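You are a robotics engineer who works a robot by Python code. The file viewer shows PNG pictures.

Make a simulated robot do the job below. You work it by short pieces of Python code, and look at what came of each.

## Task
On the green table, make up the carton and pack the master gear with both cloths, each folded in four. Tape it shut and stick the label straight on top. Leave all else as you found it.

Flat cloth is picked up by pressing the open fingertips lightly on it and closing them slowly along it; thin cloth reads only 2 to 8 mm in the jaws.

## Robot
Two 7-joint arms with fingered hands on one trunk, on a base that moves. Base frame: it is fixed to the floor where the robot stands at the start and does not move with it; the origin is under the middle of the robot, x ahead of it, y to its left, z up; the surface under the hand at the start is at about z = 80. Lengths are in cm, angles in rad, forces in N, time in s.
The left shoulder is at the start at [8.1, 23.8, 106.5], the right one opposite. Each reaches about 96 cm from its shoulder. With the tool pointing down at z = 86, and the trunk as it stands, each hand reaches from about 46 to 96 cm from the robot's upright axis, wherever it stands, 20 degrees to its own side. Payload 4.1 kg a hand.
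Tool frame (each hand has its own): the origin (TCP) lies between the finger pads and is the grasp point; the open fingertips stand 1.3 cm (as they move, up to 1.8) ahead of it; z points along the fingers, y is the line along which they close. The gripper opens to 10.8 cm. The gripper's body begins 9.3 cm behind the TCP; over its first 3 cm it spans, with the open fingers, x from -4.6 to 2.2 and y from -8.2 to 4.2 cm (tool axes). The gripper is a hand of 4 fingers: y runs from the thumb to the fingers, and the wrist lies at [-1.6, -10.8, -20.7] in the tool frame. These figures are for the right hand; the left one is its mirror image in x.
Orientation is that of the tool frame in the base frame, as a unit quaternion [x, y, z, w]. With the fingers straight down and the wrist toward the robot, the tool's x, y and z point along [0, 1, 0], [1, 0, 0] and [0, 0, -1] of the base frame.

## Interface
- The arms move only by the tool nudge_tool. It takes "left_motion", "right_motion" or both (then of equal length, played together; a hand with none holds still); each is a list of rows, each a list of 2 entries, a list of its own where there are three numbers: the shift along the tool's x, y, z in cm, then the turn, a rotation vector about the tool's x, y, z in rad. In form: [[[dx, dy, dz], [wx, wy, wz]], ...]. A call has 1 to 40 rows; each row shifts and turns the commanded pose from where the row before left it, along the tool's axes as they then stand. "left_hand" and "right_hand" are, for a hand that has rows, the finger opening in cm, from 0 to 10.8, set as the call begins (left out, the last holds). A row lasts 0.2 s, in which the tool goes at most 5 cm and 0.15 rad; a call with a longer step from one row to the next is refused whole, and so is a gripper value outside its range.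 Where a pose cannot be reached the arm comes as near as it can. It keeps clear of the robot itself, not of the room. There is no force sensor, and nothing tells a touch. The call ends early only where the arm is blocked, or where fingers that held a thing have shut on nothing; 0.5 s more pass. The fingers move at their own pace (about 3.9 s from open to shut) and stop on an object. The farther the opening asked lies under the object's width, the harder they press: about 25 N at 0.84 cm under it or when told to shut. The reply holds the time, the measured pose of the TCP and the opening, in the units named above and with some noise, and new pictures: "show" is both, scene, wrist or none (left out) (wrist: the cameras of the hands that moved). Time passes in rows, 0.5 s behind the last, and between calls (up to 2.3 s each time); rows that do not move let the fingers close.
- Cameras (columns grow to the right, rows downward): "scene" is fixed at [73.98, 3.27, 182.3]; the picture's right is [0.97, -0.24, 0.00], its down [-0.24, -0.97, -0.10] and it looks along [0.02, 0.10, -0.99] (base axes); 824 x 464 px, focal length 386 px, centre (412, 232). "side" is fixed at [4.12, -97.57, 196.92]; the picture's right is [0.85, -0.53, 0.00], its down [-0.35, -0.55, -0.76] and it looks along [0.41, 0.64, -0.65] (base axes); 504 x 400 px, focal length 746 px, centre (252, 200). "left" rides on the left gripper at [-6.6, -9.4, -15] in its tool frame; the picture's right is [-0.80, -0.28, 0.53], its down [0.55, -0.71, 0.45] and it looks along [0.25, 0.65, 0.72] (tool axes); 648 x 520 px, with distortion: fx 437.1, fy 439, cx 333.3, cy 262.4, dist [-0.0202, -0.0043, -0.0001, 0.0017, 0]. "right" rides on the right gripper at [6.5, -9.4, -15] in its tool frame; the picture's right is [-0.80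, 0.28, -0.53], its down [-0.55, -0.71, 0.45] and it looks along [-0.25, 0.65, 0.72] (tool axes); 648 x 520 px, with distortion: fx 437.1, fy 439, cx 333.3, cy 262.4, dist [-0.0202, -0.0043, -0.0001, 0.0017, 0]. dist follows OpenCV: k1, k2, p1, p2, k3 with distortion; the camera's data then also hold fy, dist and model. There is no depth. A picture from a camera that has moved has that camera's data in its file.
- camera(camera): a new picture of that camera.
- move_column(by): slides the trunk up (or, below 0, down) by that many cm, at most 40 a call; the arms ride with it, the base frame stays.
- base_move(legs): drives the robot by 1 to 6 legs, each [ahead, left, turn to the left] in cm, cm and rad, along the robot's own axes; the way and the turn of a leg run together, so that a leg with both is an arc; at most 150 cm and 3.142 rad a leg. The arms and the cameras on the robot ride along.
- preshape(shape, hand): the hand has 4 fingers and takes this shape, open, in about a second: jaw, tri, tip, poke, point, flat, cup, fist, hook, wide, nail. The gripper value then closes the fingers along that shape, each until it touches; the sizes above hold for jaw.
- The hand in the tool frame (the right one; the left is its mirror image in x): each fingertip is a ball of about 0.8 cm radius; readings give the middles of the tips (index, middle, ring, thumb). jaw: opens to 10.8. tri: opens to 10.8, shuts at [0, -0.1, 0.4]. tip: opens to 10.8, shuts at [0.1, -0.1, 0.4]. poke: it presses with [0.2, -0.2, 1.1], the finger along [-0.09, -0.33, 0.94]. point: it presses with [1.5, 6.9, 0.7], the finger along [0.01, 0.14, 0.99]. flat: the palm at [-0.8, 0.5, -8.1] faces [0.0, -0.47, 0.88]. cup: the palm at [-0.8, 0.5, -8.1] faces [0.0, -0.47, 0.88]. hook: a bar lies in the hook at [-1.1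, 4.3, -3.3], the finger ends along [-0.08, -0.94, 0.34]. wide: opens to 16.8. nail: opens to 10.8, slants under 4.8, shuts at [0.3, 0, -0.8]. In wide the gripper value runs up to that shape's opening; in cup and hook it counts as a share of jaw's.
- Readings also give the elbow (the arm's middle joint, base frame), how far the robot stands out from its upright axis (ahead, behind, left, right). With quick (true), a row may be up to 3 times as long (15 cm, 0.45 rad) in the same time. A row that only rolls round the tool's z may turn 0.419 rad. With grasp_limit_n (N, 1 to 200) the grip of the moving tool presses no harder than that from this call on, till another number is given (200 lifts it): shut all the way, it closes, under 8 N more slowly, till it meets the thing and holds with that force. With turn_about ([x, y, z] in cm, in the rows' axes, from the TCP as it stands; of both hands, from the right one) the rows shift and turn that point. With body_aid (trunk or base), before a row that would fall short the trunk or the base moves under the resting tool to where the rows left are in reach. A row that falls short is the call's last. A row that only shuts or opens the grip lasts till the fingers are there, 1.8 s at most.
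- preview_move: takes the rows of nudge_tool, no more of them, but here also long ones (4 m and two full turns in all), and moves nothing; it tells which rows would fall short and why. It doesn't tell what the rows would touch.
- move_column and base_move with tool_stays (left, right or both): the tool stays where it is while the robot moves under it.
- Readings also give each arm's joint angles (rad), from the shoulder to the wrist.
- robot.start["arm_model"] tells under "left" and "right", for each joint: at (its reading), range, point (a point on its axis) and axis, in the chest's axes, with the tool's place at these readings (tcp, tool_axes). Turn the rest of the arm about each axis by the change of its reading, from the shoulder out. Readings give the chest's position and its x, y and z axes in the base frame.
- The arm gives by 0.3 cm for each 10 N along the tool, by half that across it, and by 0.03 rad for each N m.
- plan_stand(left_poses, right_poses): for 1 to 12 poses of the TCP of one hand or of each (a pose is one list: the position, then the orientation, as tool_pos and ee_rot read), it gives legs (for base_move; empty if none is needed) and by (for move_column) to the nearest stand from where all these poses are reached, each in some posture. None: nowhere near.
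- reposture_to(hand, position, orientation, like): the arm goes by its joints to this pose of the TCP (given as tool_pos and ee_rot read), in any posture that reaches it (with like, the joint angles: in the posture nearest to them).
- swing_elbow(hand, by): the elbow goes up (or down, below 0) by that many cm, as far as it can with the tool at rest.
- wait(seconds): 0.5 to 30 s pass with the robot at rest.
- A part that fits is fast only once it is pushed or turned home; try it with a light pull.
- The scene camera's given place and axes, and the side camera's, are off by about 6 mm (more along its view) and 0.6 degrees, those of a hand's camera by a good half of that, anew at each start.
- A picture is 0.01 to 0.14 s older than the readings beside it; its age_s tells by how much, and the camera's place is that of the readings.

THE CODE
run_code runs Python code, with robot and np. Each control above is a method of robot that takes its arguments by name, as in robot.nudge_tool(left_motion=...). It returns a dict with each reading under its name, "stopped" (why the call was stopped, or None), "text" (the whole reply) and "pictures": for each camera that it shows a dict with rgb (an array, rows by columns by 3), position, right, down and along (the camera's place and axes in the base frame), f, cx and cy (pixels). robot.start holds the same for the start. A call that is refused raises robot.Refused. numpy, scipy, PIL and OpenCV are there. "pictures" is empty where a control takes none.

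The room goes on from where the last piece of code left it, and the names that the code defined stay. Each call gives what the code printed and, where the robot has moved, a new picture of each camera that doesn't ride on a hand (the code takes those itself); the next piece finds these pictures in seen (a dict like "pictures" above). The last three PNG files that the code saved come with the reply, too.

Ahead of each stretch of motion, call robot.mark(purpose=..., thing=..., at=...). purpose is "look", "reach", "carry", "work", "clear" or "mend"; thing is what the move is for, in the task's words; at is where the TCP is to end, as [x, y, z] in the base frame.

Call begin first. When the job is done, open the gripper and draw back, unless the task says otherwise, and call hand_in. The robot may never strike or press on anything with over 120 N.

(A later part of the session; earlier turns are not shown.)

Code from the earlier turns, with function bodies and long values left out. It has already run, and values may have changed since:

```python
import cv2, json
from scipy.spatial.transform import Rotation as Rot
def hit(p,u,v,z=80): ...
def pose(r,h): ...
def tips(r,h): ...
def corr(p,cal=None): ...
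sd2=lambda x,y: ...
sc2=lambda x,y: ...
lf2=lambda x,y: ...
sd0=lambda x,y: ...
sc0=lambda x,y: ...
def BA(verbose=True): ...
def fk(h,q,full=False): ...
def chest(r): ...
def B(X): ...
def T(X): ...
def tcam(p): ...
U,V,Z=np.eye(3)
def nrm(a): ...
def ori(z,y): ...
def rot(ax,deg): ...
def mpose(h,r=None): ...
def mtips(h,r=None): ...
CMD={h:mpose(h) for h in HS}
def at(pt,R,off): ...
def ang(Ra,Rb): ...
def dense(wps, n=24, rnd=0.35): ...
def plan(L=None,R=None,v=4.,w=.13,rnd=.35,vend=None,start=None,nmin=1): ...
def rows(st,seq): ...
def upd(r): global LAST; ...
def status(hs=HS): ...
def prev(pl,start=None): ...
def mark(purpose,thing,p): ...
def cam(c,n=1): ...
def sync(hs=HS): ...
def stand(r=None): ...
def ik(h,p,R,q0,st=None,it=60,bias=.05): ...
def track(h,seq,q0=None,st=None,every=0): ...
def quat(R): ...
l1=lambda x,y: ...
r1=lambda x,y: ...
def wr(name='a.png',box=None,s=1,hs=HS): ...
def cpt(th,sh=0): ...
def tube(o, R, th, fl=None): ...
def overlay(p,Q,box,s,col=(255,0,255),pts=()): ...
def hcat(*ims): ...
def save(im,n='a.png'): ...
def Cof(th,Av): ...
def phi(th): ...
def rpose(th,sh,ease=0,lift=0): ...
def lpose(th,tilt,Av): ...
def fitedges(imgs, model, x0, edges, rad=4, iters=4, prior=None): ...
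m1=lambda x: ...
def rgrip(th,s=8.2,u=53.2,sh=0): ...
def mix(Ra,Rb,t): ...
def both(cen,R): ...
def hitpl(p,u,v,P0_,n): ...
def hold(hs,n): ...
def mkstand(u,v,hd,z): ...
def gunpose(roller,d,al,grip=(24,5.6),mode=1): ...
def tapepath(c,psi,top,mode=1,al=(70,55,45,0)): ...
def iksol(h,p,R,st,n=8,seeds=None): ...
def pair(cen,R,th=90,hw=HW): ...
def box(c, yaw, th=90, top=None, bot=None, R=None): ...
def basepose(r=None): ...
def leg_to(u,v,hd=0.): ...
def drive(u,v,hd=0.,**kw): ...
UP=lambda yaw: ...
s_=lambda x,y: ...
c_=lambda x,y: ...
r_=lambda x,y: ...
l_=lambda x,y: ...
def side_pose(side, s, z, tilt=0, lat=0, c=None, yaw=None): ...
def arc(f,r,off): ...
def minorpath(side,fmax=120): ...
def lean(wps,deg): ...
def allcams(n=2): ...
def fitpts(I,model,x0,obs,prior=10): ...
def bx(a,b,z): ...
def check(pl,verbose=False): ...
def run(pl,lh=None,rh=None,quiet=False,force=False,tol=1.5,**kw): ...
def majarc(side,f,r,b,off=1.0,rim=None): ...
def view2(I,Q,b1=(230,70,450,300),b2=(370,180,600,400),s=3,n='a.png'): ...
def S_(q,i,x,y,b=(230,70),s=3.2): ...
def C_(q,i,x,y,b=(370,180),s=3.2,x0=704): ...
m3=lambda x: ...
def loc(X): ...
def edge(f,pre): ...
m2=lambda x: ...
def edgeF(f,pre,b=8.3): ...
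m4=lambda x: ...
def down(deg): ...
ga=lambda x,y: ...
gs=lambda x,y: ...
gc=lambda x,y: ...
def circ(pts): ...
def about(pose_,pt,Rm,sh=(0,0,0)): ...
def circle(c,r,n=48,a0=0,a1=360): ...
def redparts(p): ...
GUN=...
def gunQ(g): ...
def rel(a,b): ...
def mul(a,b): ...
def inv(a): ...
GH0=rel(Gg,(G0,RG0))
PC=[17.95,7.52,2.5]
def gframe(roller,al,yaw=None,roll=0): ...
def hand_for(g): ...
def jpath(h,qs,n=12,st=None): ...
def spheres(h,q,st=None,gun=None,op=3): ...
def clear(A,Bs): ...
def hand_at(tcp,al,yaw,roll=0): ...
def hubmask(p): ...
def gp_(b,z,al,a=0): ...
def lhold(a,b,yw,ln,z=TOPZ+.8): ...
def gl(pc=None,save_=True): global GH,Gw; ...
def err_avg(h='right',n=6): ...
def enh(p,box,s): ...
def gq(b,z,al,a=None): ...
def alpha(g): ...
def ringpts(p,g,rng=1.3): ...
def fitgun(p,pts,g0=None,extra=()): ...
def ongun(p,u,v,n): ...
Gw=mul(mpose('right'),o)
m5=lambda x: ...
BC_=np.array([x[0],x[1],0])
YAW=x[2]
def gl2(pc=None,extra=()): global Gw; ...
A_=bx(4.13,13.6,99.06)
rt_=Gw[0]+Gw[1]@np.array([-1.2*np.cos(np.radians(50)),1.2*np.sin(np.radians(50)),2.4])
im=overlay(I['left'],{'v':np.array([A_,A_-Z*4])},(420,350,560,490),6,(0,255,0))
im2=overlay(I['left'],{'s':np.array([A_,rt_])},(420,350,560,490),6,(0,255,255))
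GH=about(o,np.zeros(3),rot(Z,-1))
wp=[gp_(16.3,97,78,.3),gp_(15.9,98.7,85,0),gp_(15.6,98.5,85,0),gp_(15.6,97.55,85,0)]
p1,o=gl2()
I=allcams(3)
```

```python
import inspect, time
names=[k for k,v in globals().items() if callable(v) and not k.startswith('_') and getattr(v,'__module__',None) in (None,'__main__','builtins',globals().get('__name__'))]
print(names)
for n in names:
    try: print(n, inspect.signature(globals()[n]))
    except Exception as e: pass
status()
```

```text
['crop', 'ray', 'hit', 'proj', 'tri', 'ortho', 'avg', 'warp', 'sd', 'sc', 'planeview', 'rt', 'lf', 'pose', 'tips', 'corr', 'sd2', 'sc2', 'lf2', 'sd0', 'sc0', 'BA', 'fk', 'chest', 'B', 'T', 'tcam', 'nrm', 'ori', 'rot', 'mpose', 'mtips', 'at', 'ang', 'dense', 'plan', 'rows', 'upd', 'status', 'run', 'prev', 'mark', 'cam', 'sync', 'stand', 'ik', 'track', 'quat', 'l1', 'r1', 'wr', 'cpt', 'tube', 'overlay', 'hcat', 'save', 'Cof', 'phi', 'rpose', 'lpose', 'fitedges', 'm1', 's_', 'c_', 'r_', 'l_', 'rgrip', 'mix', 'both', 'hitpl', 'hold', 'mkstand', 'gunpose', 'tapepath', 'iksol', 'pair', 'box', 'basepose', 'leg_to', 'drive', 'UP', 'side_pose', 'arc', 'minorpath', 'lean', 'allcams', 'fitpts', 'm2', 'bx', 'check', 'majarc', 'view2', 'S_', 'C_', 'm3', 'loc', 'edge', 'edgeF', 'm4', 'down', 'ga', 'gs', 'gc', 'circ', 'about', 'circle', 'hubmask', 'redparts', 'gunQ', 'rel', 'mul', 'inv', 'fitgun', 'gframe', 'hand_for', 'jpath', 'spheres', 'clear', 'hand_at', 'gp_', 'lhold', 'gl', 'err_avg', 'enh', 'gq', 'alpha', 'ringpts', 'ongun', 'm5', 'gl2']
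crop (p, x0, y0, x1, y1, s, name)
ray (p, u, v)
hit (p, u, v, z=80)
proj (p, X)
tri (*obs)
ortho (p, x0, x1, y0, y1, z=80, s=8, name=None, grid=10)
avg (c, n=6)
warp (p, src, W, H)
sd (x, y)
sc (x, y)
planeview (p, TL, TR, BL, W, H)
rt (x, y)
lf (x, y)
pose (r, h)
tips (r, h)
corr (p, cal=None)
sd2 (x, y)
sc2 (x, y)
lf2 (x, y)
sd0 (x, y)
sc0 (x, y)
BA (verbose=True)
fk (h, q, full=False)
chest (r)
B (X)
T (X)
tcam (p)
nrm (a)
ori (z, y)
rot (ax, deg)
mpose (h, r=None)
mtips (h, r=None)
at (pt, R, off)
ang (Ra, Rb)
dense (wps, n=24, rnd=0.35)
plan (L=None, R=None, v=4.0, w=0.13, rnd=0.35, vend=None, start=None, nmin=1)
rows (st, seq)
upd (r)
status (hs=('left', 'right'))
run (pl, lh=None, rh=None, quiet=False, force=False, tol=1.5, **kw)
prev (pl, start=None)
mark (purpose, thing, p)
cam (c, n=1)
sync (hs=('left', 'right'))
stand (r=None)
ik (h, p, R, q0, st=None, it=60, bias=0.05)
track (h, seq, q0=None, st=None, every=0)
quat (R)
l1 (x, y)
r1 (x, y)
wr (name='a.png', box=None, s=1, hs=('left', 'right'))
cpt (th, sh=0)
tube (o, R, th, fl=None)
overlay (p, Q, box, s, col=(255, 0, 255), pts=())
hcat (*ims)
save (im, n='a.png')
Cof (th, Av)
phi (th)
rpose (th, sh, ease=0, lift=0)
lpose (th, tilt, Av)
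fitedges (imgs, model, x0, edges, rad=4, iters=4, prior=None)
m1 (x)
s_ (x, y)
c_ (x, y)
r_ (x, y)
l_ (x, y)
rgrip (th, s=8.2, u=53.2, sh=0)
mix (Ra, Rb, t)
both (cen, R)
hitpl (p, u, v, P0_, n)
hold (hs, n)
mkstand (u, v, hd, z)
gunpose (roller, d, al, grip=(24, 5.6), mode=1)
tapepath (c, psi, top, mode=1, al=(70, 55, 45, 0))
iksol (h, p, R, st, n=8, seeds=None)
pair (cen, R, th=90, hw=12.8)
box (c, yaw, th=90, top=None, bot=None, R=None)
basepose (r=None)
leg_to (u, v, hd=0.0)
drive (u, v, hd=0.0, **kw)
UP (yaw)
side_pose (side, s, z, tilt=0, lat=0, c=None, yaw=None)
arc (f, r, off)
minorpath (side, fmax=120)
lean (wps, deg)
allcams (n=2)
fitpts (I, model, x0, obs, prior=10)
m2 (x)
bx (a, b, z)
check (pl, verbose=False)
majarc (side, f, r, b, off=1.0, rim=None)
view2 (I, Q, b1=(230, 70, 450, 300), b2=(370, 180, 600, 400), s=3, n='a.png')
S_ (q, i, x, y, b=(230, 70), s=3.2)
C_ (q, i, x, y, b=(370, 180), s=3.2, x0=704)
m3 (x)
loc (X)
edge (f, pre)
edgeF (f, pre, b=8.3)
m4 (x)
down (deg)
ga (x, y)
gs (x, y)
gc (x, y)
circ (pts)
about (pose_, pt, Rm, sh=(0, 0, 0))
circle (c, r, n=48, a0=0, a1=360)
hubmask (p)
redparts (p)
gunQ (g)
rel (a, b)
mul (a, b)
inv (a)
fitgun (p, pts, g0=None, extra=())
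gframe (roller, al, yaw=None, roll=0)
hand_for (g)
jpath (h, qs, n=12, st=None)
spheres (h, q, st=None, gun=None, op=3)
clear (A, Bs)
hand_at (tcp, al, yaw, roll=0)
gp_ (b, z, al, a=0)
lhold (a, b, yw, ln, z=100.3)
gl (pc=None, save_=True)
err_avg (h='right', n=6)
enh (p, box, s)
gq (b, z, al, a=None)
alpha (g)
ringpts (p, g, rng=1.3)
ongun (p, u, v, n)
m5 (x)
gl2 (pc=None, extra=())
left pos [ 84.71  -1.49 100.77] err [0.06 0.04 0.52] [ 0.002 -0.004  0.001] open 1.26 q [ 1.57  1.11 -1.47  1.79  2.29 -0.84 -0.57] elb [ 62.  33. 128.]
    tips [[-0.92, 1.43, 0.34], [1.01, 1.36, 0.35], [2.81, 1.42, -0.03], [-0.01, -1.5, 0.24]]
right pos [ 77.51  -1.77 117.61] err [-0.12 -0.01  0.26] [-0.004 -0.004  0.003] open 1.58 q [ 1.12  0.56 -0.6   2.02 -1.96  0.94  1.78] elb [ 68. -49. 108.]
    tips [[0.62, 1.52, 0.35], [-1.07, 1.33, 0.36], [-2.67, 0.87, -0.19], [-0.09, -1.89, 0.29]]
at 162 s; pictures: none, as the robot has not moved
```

```python
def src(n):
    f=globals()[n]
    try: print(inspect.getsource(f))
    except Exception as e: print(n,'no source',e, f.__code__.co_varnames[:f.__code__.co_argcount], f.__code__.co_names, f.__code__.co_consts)
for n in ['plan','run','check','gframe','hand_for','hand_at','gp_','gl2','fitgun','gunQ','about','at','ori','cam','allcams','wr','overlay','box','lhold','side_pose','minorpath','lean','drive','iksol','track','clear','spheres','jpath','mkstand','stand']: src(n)
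```

```text
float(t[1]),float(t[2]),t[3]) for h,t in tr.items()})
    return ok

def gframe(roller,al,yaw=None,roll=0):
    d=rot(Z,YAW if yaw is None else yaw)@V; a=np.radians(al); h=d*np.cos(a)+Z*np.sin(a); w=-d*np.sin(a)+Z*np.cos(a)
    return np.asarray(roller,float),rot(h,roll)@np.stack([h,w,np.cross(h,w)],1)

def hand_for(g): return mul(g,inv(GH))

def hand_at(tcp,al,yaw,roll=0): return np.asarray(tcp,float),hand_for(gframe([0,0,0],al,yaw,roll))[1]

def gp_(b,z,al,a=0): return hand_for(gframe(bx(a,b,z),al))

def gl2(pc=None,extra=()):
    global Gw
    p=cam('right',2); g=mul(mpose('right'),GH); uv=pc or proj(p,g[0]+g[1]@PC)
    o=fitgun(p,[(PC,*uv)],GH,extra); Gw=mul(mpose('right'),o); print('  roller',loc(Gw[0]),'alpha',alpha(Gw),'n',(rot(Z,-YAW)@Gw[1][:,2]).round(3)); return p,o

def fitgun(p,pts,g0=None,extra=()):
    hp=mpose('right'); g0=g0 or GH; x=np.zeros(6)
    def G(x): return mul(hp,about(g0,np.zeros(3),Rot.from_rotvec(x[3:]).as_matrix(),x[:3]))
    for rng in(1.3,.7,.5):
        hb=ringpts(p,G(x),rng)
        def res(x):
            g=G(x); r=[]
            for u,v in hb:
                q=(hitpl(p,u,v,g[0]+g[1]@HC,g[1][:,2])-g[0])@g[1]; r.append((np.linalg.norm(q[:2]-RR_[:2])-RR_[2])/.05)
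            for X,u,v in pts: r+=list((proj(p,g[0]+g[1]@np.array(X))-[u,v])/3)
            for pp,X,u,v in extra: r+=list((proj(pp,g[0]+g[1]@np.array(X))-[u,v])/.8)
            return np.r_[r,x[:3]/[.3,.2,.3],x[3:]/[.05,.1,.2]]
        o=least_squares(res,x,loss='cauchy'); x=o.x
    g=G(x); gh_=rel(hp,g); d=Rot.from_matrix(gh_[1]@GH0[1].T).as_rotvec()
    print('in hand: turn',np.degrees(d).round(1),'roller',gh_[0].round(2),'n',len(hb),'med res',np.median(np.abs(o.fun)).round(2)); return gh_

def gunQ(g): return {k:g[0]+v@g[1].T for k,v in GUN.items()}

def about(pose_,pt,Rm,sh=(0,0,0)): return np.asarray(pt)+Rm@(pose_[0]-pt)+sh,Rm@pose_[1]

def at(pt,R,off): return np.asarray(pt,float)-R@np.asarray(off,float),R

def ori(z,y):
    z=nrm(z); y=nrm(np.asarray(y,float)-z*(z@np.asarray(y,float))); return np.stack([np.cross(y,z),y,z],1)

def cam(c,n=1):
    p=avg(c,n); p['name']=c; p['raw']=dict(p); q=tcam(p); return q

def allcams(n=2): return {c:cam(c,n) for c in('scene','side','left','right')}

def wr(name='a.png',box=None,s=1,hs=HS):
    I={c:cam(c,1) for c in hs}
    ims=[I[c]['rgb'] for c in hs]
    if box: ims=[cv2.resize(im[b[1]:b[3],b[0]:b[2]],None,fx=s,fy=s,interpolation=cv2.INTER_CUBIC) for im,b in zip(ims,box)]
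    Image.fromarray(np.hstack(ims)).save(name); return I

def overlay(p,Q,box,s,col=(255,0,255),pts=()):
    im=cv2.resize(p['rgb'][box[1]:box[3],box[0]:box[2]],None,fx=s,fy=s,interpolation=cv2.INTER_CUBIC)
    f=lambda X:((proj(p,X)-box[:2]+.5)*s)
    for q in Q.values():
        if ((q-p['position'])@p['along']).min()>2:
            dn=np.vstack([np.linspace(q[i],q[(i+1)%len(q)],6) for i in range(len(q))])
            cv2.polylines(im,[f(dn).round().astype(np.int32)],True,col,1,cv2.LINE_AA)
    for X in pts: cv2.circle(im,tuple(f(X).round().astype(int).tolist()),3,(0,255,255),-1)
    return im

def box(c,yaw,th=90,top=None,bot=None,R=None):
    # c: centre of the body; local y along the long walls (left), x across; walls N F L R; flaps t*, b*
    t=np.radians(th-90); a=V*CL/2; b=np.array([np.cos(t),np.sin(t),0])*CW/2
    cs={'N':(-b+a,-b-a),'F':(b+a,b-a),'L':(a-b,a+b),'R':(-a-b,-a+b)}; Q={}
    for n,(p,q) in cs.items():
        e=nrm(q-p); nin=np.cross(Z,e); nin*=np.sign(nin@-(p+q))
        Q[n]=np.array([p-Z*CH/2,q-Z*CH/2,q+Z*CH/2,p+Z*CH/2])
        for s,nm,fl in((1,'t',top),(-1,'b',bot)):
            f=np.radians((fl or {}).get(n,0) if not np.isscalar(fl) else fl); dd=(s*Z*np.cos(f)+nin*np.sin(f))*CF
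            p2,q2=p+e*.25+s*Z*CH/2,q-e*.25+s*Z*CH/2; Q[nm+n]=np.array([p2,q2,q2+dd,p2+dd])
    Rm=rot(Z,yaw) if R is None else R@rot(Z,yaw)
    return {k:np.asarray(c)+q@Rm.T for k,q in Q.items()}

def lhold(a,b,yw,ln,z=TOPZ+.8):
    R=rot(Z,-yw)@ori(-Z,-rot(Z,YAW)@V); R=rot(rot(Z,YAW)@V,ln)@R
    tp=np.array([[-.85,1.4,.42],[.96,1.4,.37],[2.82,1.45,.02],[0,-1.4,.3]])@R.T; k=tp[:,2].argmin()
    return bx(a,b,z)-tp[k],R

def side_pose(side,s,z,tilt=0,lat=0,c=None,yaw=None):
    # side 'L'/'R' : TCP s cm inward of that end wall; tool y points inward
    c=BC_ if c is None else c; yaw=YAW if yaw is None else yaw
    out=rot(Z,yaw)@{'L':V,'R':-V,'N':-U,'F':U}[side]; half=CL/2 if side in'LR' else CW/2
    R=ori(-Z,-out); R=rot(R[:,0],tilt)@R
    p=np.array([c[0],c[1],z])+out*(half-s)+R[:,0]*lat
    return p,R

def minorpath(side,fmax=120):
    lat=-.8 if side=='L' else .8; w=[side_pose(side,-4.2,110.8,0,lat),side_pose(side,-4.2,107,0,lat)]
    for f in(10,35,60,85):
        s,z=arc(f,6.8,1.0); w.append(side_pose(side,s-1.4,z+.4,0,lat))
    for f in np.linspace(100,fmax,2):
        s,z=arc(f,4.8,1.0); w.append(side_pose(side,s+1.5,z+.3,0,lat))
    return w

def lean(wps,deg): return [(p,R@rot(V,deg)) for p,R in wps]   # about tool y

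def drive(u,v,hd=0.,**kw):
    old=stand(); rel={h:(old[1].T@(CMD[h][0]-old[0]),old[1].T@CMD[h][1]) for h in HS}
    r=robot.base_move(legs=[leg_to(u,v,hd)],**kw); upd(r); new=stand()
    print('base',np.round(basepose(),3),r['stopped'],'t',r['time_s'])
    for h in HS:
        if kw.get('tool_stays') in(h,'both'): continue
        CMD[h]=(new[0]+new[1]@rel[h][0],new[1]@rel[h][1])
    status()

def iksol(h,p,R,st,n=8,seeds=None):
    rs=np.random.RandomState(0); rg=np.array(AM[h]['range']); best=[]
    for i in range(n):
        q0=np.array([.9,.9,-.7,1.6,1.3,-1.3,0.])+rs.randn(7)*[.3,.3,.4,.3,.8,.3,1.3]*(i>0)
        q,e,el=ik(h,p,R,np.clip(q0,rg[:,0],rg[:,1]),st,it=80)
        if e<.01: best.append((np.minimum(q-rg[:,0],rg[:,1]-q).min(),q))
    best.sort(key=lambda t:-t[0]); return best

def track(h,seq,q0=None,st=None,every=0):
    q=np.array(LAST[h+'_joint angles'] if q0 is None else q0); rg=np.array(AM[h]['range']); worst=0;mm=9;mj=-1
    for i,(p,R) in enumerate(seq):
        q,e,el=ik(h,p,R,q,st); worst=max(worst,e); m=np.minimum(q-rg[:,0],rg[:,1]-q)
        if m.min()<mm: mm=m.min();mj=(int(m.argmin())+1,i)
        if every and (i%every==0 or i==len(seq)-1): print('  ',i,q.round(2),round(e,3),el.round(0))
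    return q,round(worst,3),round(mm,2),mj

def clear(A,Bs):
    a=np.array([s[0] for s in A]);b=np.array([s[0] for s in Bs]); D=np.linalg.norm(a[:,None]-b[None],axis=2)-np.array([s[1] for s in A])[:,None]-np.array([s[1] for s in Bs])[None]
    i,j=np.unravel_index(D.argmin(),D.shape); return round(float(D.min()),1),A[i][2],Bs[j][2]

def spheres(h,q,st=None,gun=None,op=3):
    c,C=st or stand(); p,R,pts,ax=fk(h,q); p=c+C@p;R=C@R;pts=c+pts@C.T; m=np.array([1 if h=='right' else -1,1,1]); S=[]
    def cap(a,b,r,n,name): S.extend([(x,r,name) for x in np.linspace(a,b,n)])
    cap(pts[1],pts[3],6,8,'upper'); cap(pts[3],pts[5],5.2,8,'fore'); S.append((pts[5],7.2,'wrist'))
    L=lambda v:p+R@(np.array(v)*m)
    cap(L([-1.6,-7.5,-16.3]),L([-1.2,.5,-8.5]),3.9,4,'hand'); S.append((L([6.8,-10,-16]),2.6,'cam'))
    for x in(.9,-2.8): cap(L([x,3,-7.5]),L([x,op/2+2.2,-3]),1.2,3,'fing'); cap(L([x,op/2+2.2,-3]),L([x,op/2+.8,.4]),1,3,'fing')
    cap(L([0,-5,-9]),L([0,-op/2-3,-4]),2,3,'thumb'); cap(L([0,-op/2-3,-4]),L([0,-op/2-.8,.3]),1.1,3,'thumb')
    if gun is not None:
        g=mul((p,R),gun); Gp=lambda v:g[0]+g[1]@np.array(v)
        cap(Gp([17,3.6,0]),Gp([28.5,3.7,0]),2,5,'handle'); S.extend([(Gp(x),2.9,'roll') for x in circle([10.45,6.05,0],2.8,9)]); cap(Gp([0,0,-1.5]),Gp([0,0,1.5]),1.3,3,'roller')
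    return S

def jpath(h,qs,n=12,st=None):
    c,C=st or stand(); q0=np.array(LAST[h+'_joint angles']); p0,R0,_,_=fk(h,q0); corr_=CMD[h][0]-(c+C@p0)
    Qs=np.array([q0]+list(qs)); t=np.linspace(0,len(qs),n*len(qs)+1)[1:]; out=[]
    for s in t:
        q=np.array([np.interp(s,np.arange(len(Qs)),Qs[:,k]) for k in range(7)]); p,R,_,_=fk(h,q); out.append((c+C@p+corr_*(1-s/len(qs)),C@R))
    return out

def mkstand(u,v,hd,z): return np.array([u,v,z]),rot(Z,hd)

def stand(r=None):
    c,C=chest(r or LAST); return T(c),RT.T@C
at 162 s; pictures: none, as the robot has not moved
```

```python
I=allcams(3)
print(type(I), I.keys() if hasattr(I,'keys') else len(I))
from PIL import Image
ims={k:Image.fromarray(np.clip(I[k]['rgb'],0,255).astype('uint8')) for k in I}
ims['scene'].resize((1648,928),Image.LANCZOS).save('s.png')
ims['side'].resize((1260,1000),Image.LANCZOS).save('d.png')
W=Image.new('RGB',(1296,520)); W.paste(ims['left'],(0,0)); W.paste(ims['right'],(648,0)); W.resize((1944,780),Image.LANCZOS).save('w.png')
```

```text
<class 'dict'> dict_keys(['scene', 'side', 'left', 'right'])
at 162 s; pictures: s.png, d.png, w.png
```

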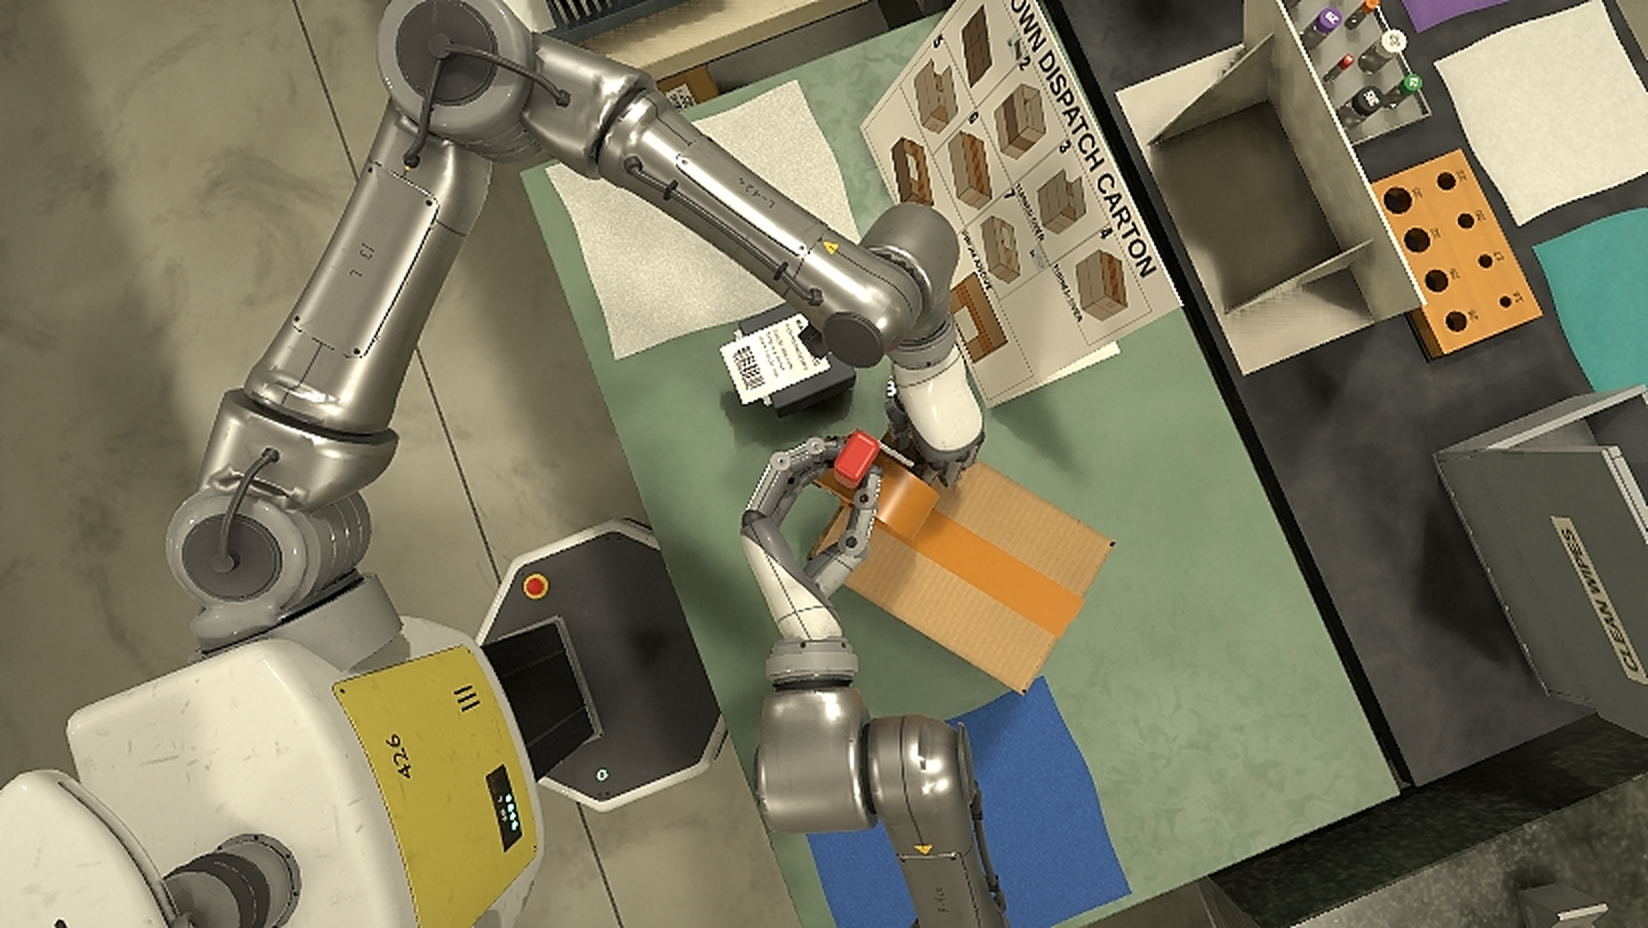

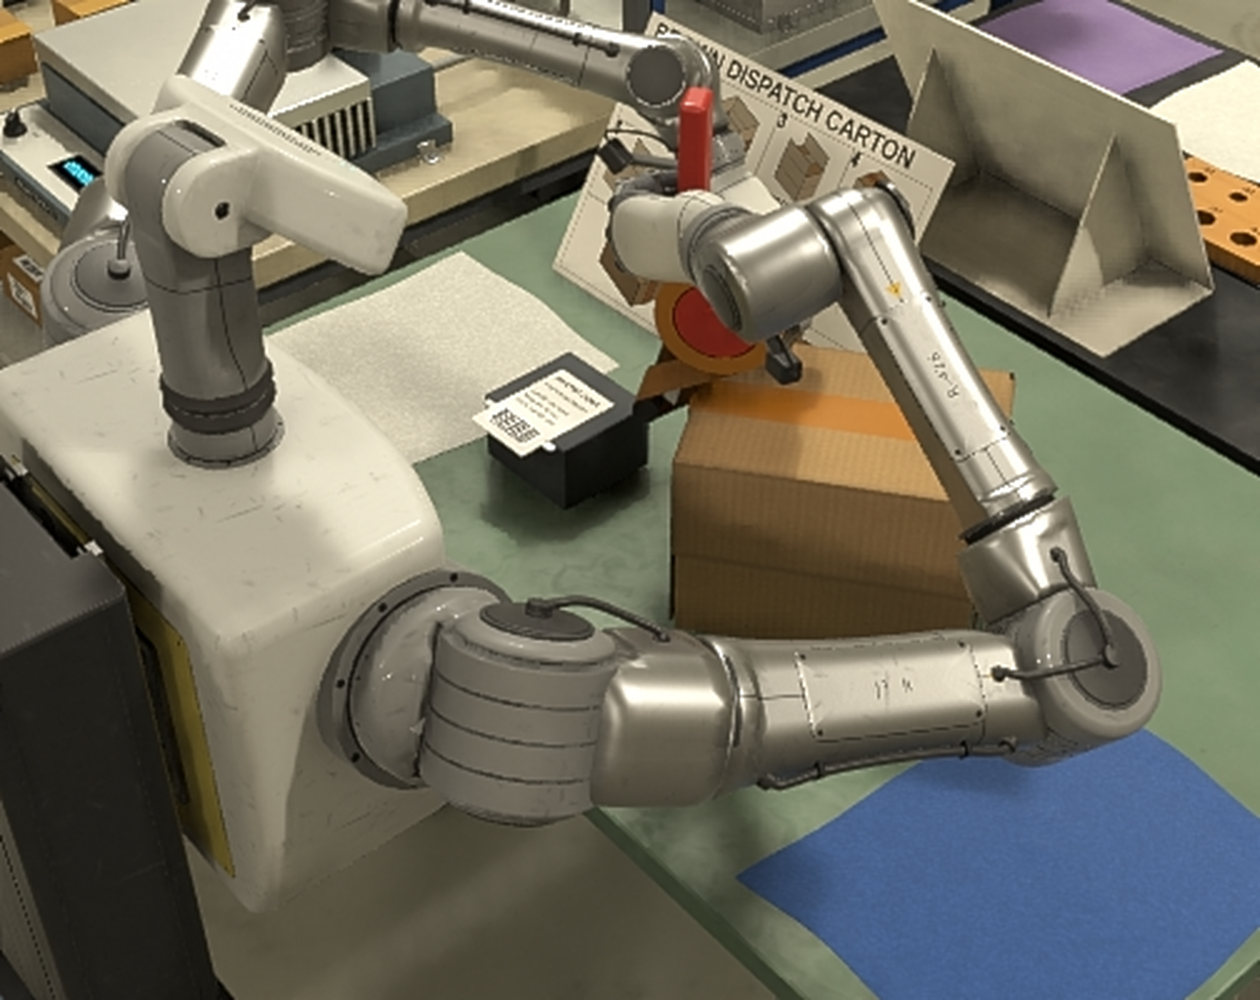

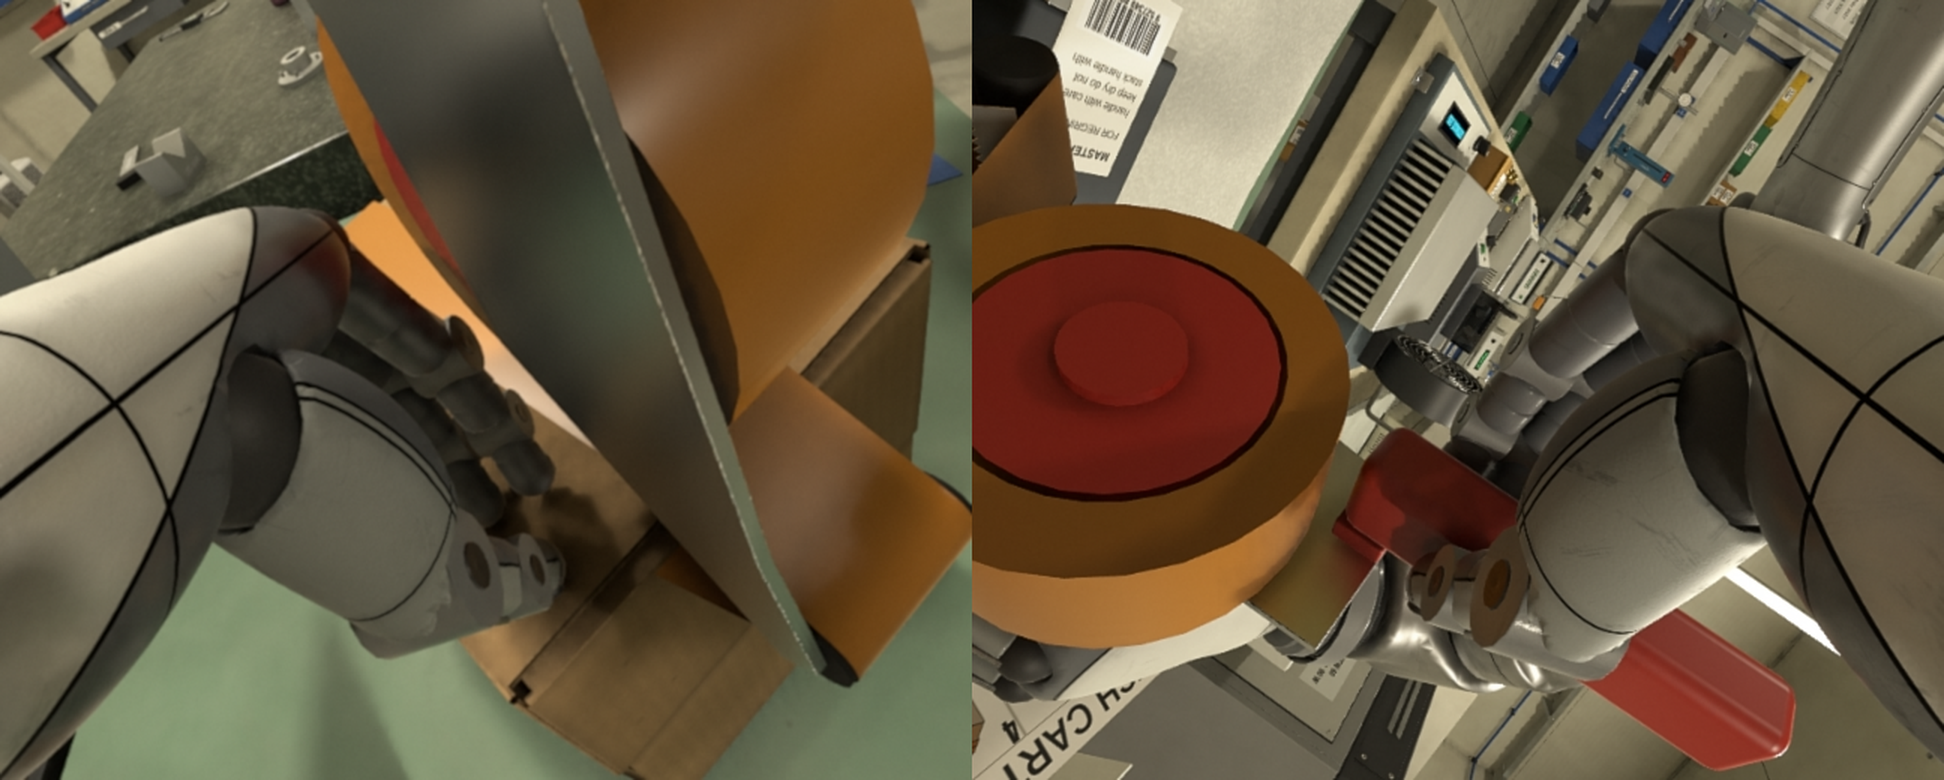

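```python
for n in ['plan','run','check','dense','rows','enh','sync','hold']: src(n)
I=allcams(8)
def zoom(p,b,s,g=0.6):
    im=p['rgb'][b[1]:b[3],b[0]:b[2]].astype(float)/255
    im=cv2.resize(im,None,fx=s,fy=s,interpolation=cv2.INTER_CUBIC)
    return (np.clip(im,0,1)**g*255).astype('uint8')
Image.fromarray(zoom(I['right'],(0,0,160,200),5,.5)).save('a.png')
Image.fromarray(zoom(I['left'],(320,260,648,520),4,.6)).save('b.png')
Image.fromarray(zoom(I['side'],(235,100,335,190),10,.6)).save('c.png')
print({k:np.round(v,2).tolist() for k,v in GUN.items() if len(v)<8})
```

```text
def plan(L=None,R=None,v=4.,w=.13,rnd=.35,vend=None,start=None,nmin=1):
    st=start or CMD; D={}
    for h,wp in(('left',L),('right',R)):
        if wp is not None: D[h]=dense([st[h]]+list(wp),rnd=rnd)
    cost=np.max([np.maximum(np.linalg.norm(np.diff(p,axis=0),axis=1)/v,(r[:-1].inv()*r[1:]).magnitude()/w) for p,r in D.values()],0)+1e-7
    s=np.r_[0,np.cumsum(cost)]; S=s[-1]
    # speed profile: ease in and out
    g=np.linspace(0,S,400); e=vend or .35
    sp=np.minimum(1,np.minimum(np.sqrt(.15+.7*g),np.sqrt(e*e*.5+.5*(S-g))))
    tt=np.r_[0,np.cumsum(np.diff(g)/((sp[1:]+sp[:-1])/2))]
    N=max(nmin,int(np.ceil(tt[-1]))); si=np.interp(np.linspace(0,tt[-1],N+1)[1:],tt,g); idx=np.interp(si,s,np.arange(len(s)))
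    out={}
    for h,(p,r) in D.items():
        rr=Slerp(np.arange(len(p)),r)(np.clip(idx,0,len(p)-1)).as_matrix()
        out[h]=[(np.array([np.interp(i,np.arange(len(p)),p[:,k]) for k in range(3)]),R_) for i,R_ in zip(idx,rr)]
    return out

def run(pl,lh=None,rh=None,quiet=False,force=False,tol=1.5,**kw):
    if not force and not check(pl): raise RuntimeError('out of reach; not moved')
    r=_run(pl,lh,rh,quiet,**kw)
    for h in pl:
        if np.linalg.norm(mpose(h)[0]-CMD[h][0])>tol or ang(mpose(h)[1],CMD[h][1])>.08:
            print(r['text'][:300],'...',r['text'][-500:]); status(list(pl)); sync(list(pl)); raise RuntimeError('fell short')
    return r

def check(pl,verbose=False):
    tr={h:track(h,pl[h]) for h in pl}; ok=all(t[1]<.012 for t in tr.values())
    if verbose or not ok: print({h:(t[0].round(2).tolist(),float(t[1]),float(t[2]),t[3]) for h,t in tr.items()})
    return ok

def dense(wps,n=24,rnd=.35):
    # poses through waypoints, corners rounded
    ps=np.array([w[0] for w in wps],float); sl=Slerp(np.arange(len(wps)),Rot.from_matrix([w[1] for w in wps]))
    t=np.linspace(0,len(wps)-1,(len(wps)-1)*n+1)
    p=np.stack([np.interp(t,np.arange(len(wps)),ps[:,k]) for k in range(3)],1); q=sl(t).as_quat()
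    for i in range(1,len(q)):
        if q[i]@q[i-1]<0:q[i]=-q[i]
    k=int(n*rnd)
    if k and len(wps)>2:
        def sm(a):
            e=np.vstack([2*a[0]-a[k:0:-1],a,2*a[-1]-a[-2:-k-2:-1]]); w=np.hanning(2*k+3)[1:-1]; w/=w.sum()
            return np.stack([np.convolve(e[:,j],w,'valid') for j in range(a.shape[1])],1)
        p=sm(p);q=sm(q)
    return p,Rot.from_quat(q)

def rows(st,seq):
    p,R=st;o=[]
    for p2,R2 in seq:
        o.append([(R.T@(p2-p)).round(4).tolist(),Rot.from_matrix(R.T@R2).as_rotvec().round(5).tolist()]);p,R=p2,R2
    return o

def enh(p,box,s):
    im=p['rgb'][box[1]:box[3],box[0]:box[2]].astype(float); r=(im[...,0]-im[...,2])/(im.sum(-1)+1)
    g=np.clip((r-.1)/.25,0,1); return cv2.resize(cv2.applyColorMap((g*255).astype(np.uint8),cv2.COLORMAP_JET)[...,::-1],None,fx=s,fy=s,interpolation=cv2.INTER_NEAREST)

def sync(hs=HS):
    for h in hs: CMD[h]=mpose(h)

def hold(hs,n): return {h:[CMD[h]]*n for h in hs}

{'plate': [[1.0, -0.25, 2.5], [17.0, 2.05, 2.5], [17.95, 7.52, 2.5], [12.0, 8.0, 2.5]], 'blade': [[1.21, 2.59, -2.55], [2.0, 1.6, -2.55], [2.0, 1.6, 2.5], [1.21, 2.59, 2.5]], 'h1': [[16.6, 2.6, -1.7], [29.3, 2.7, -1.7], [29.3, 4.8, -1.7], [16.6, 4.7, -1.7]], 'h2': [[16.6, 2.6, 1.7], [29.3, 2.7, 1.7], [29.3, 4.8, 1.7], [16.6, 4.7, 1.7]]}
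at 162 s; pictures: a.png, b.png, c.png
```

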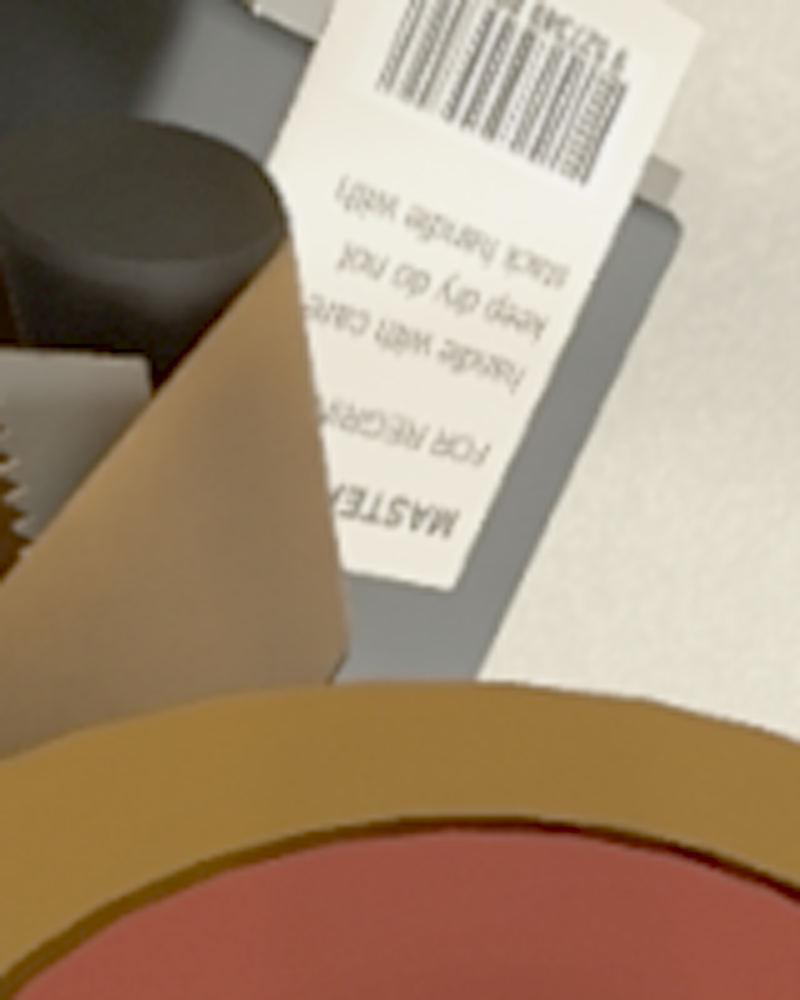

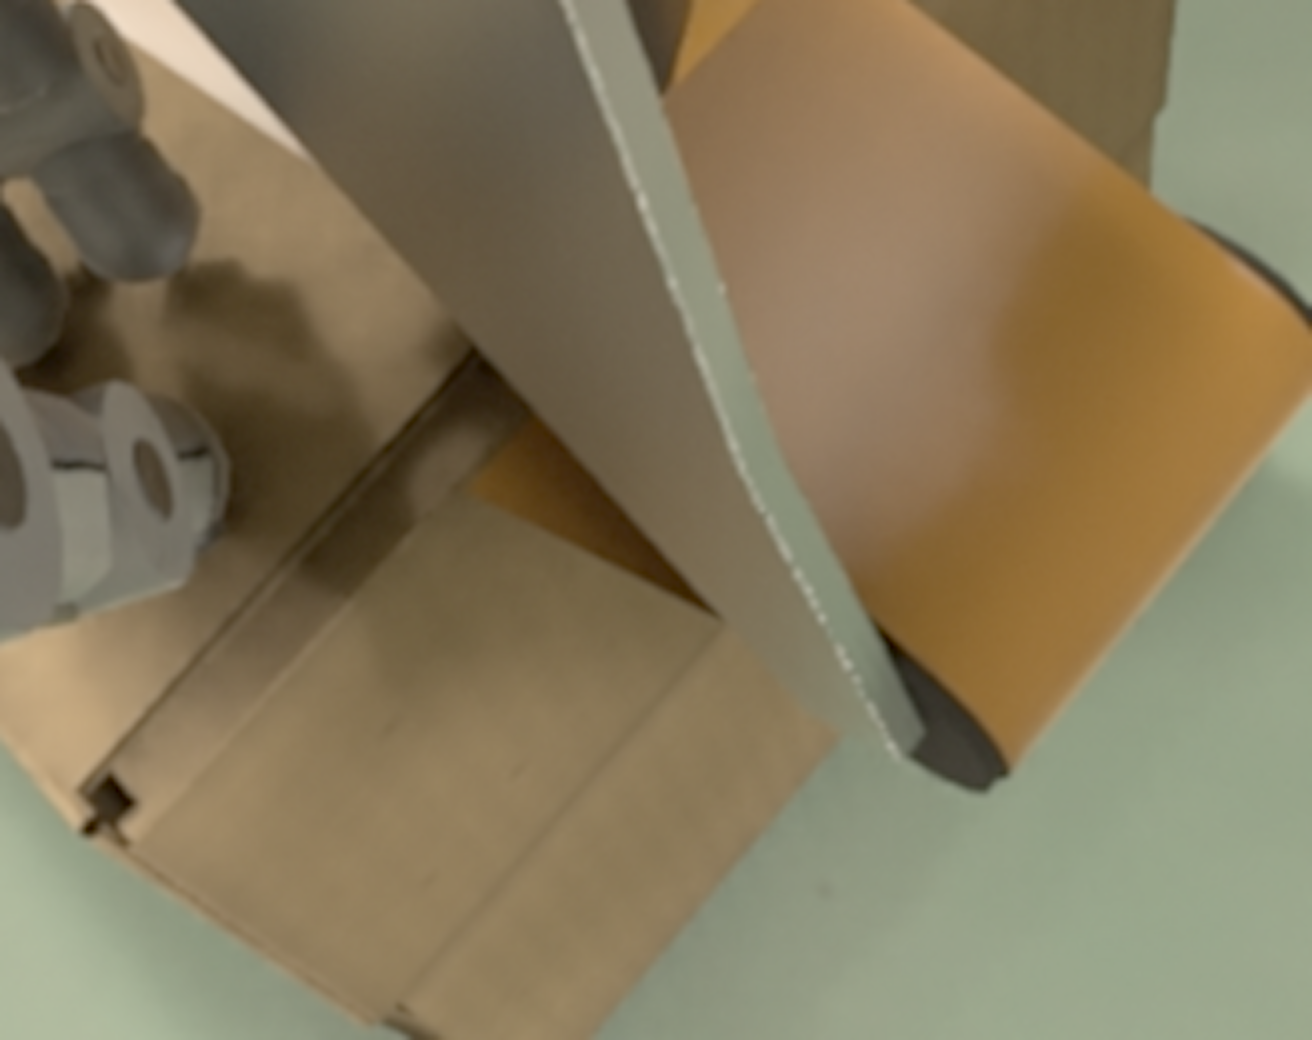

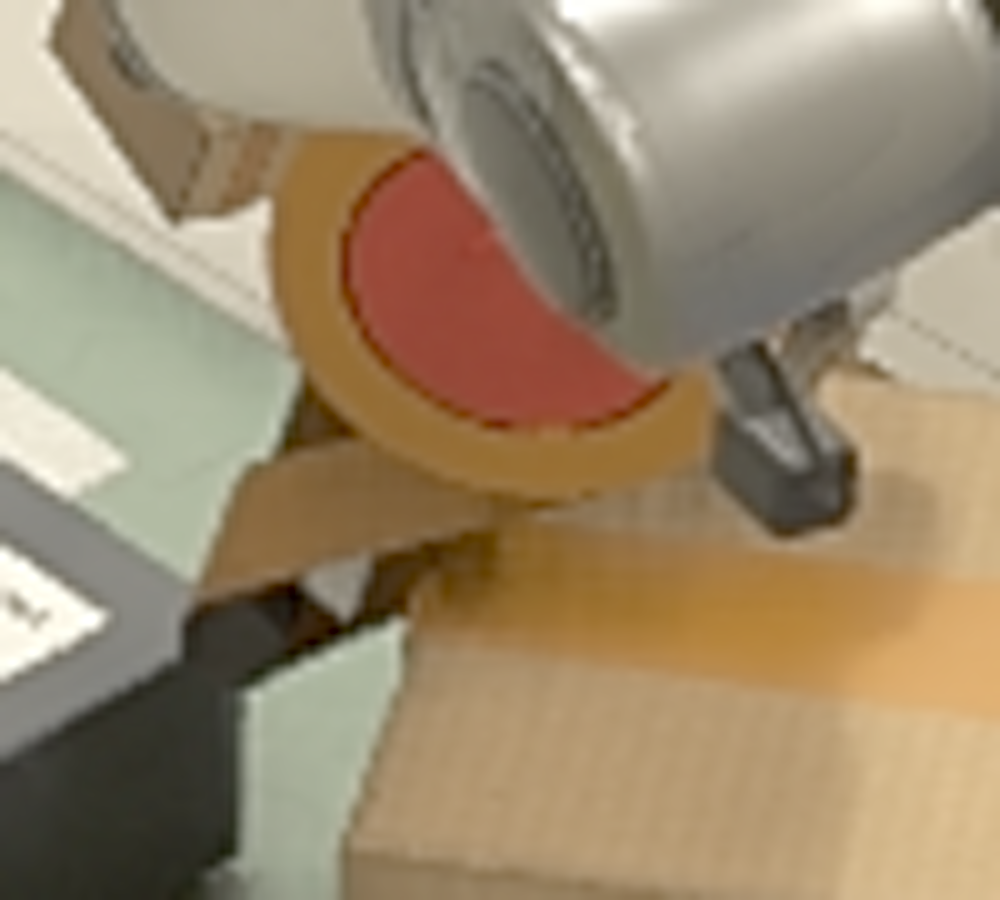

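```python
for nm,g in (('GH0',GH0),('GH',GH),('o',o)):
    print(nm,'roller',g[0].round(2),'turn',np.degrees(Rot.from_matrix(g[1]@GH0[1].T).as_rotvec()).round(1),'tcp in gun',inv(g)[0].round(2)); print(g[1].round(3))
print('cmd gun by GH',loc(mul(CMD['right'],GH)[0]),alpha(mul(CMD['right'],GH)))
print('cmd gun by GH0',loc(mul(CMD['right'],GH0)[0]),alpha(mul(CMD['right'],GH0)))
print('Gw',loc(Gw[0]),alpha(Gw), PC)
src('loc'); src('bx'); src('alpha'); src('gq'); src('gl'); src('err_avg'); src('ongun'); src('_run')
# edge contact point seen by left camera
p=I['left']
print('top plane',loc(hit(p,440,347.5,99.5)))
for n in (2.5,2.9):
    X=hitpl(p,440,347.5,Gw[0]+Gw[1][:,2]*n,Gw[1][:,2]); print(n,loc(X),((X-Gw[0])@Gw[1]).round(2))
Q=gunQ(Gw); Q['plate2']=Gw[0]+np.array([[1,-.3,2.9],[17,2,2.9],[18,7.5,2.9],[6.9,7.3,2.9],[.9,1.8,2.9]])@Gw[1].T
Q.update({k:v for k,v in box([*BC_[:2],94.15],YAW,90,90,0).items() if k in('L','bL')})
save(overlay(p,Q,np.array([250,0,648,520]),2.5),'a.png')
```

```text
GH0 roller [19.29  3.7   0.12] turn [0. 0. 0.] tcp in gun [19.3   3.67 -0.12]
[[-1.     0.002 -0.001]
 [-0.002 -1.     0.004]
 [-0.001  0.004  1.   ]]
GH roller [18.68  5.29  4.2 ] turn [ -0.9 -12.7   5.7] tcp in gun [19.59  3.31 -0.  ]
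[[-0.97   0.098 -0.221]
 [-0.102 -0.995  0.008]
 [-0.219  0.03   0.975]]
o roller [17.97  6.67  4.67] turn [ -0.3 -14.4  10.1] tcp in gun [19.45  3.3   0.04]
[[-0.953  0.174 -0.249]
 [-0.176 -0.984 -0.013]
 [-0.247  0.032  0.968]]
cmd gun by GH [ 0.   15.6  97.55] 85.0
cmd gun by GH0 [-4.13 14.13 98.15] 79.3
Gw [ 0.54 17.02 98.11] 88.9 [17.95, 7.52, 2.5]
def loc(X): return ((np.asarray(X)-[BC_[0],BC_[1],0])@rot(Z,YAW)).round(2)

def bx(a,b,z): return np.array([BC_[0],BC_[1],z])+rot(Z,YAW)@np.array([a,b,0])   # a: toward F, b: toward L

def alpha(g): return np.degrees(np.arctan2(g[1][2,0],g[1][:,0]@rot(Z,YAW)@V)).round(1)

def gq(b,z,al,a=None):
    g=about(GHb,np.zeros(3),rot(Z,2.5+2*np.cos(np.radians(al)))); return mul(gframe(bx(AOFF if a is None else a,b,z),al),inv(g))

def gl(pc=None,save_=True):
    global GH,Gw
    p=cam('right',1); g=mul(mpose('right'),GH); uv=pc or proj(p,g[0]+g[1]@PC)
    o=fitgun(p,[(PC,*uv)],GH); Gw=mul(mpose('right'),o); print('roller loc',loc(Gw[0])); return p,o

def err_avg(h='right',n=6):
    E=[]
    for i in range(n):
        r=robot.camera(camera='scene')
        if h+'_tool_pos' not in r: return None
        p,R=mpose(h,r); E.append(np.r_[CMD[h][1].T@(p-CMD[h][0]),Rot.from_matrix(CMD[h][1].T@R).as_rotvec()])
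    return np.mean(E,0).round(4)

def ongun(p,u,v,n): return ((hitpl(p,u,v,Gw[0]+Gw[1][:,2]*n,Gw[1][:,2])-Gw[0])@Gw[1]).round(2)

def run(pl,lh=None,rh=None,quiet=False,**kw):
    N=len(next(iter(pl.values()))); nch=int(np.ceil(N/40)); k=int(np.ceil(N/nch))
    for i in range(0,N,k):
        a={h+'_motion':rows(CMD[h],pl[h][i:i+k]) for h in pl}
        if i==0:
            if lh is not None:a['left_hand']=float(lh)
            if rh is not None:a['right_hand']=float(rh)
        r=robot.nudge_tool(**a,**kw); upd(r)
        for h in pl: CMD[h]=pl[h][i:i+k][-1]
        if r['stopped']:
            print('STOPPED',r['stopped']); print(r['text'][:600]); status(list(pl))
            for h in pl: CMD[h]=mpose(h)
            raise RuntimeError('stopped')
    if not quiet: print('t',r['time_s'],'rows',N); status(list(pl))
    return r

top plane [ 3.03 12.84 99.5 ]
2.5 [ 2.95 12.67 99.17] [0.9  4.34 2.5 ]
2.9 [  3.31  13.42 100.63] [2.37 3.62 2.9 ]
at 162 s; pictures: a.png
```

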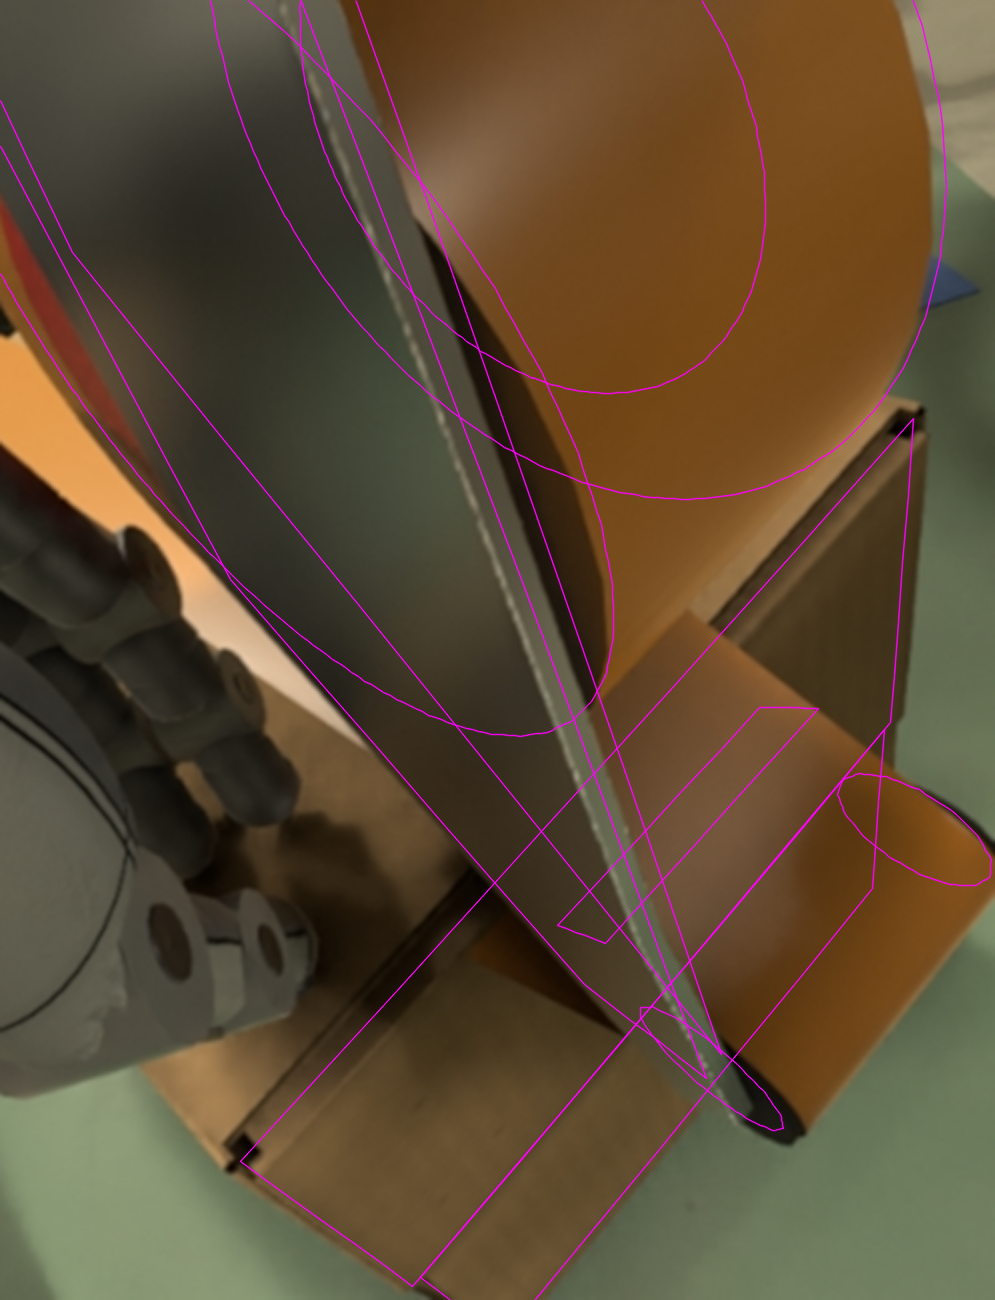

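```python
pics={}
def scan(k,v,d=0):
    if isinstance(v,dict) and 'rgb' in v and 'position' in v: pics[k]=v
    elif isinstance(v,dict) and d<2 and len(v)<12:
        for kk,vv in v.items(): scan(k+'.'+str(kk),vv,d+1)
    elif isinstance(v,(list,tuple)) and d<2 and len(v)<12:
        for kk,vv in enumerate(v): scan(k+'.'+str(kk),vv,d+1)
for k,v in list(globals().items()):
    if k not in('pics',) and not k.startswith('__'): scan(k,v)
seenid=set(); L=[]
for k,v in pics.items():
    if id(v['rgb']) in seenid: continue
    seenid.add(id(v['rgb'])); 
    if v['rgb'].shape[0]==520: L.append(k)
print(L)
ims=[]
for k in L:
    im=cv2.resize(np.asarray(pics[k]['rgb']).astype('uint8'),(324,260)); cv2.putText(im,k,(4,18),0,.6,(0,255,255),2); ims.append(im)
while len(ims)%6: ims.append(np.zeros((260,324,3),'uint8'))
Image.fromarray(np.vstack([np.hstack(ims[i:i+6]) for i in range(0,len(ims),6)])).save('a.png')
import os; print(os.listdir('.'))
```

```text
['P.left', 'P.right', 'r.pictures.left', 'p', 'I1.left', 'I1.right', 'I2.left', 'I2.right', 'p2', 'I3.left', 'I3.right', 'I.right', 'pL', 'G1', 'G2', 'G3', 'G4', 'pR', 'p1', 'pa', 'pb', 'p1b']
['now.json', '.link', 'left0.png', '.new', 'a.png', '.mark', 'c.png', 's.png', 'w.png', 'side0.png', '.shown', 'd.png', 'right0.png', 'scene0.png', 'printed.txt', 'pics', 'b.png']
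at 162 s; pictures: a.png
```

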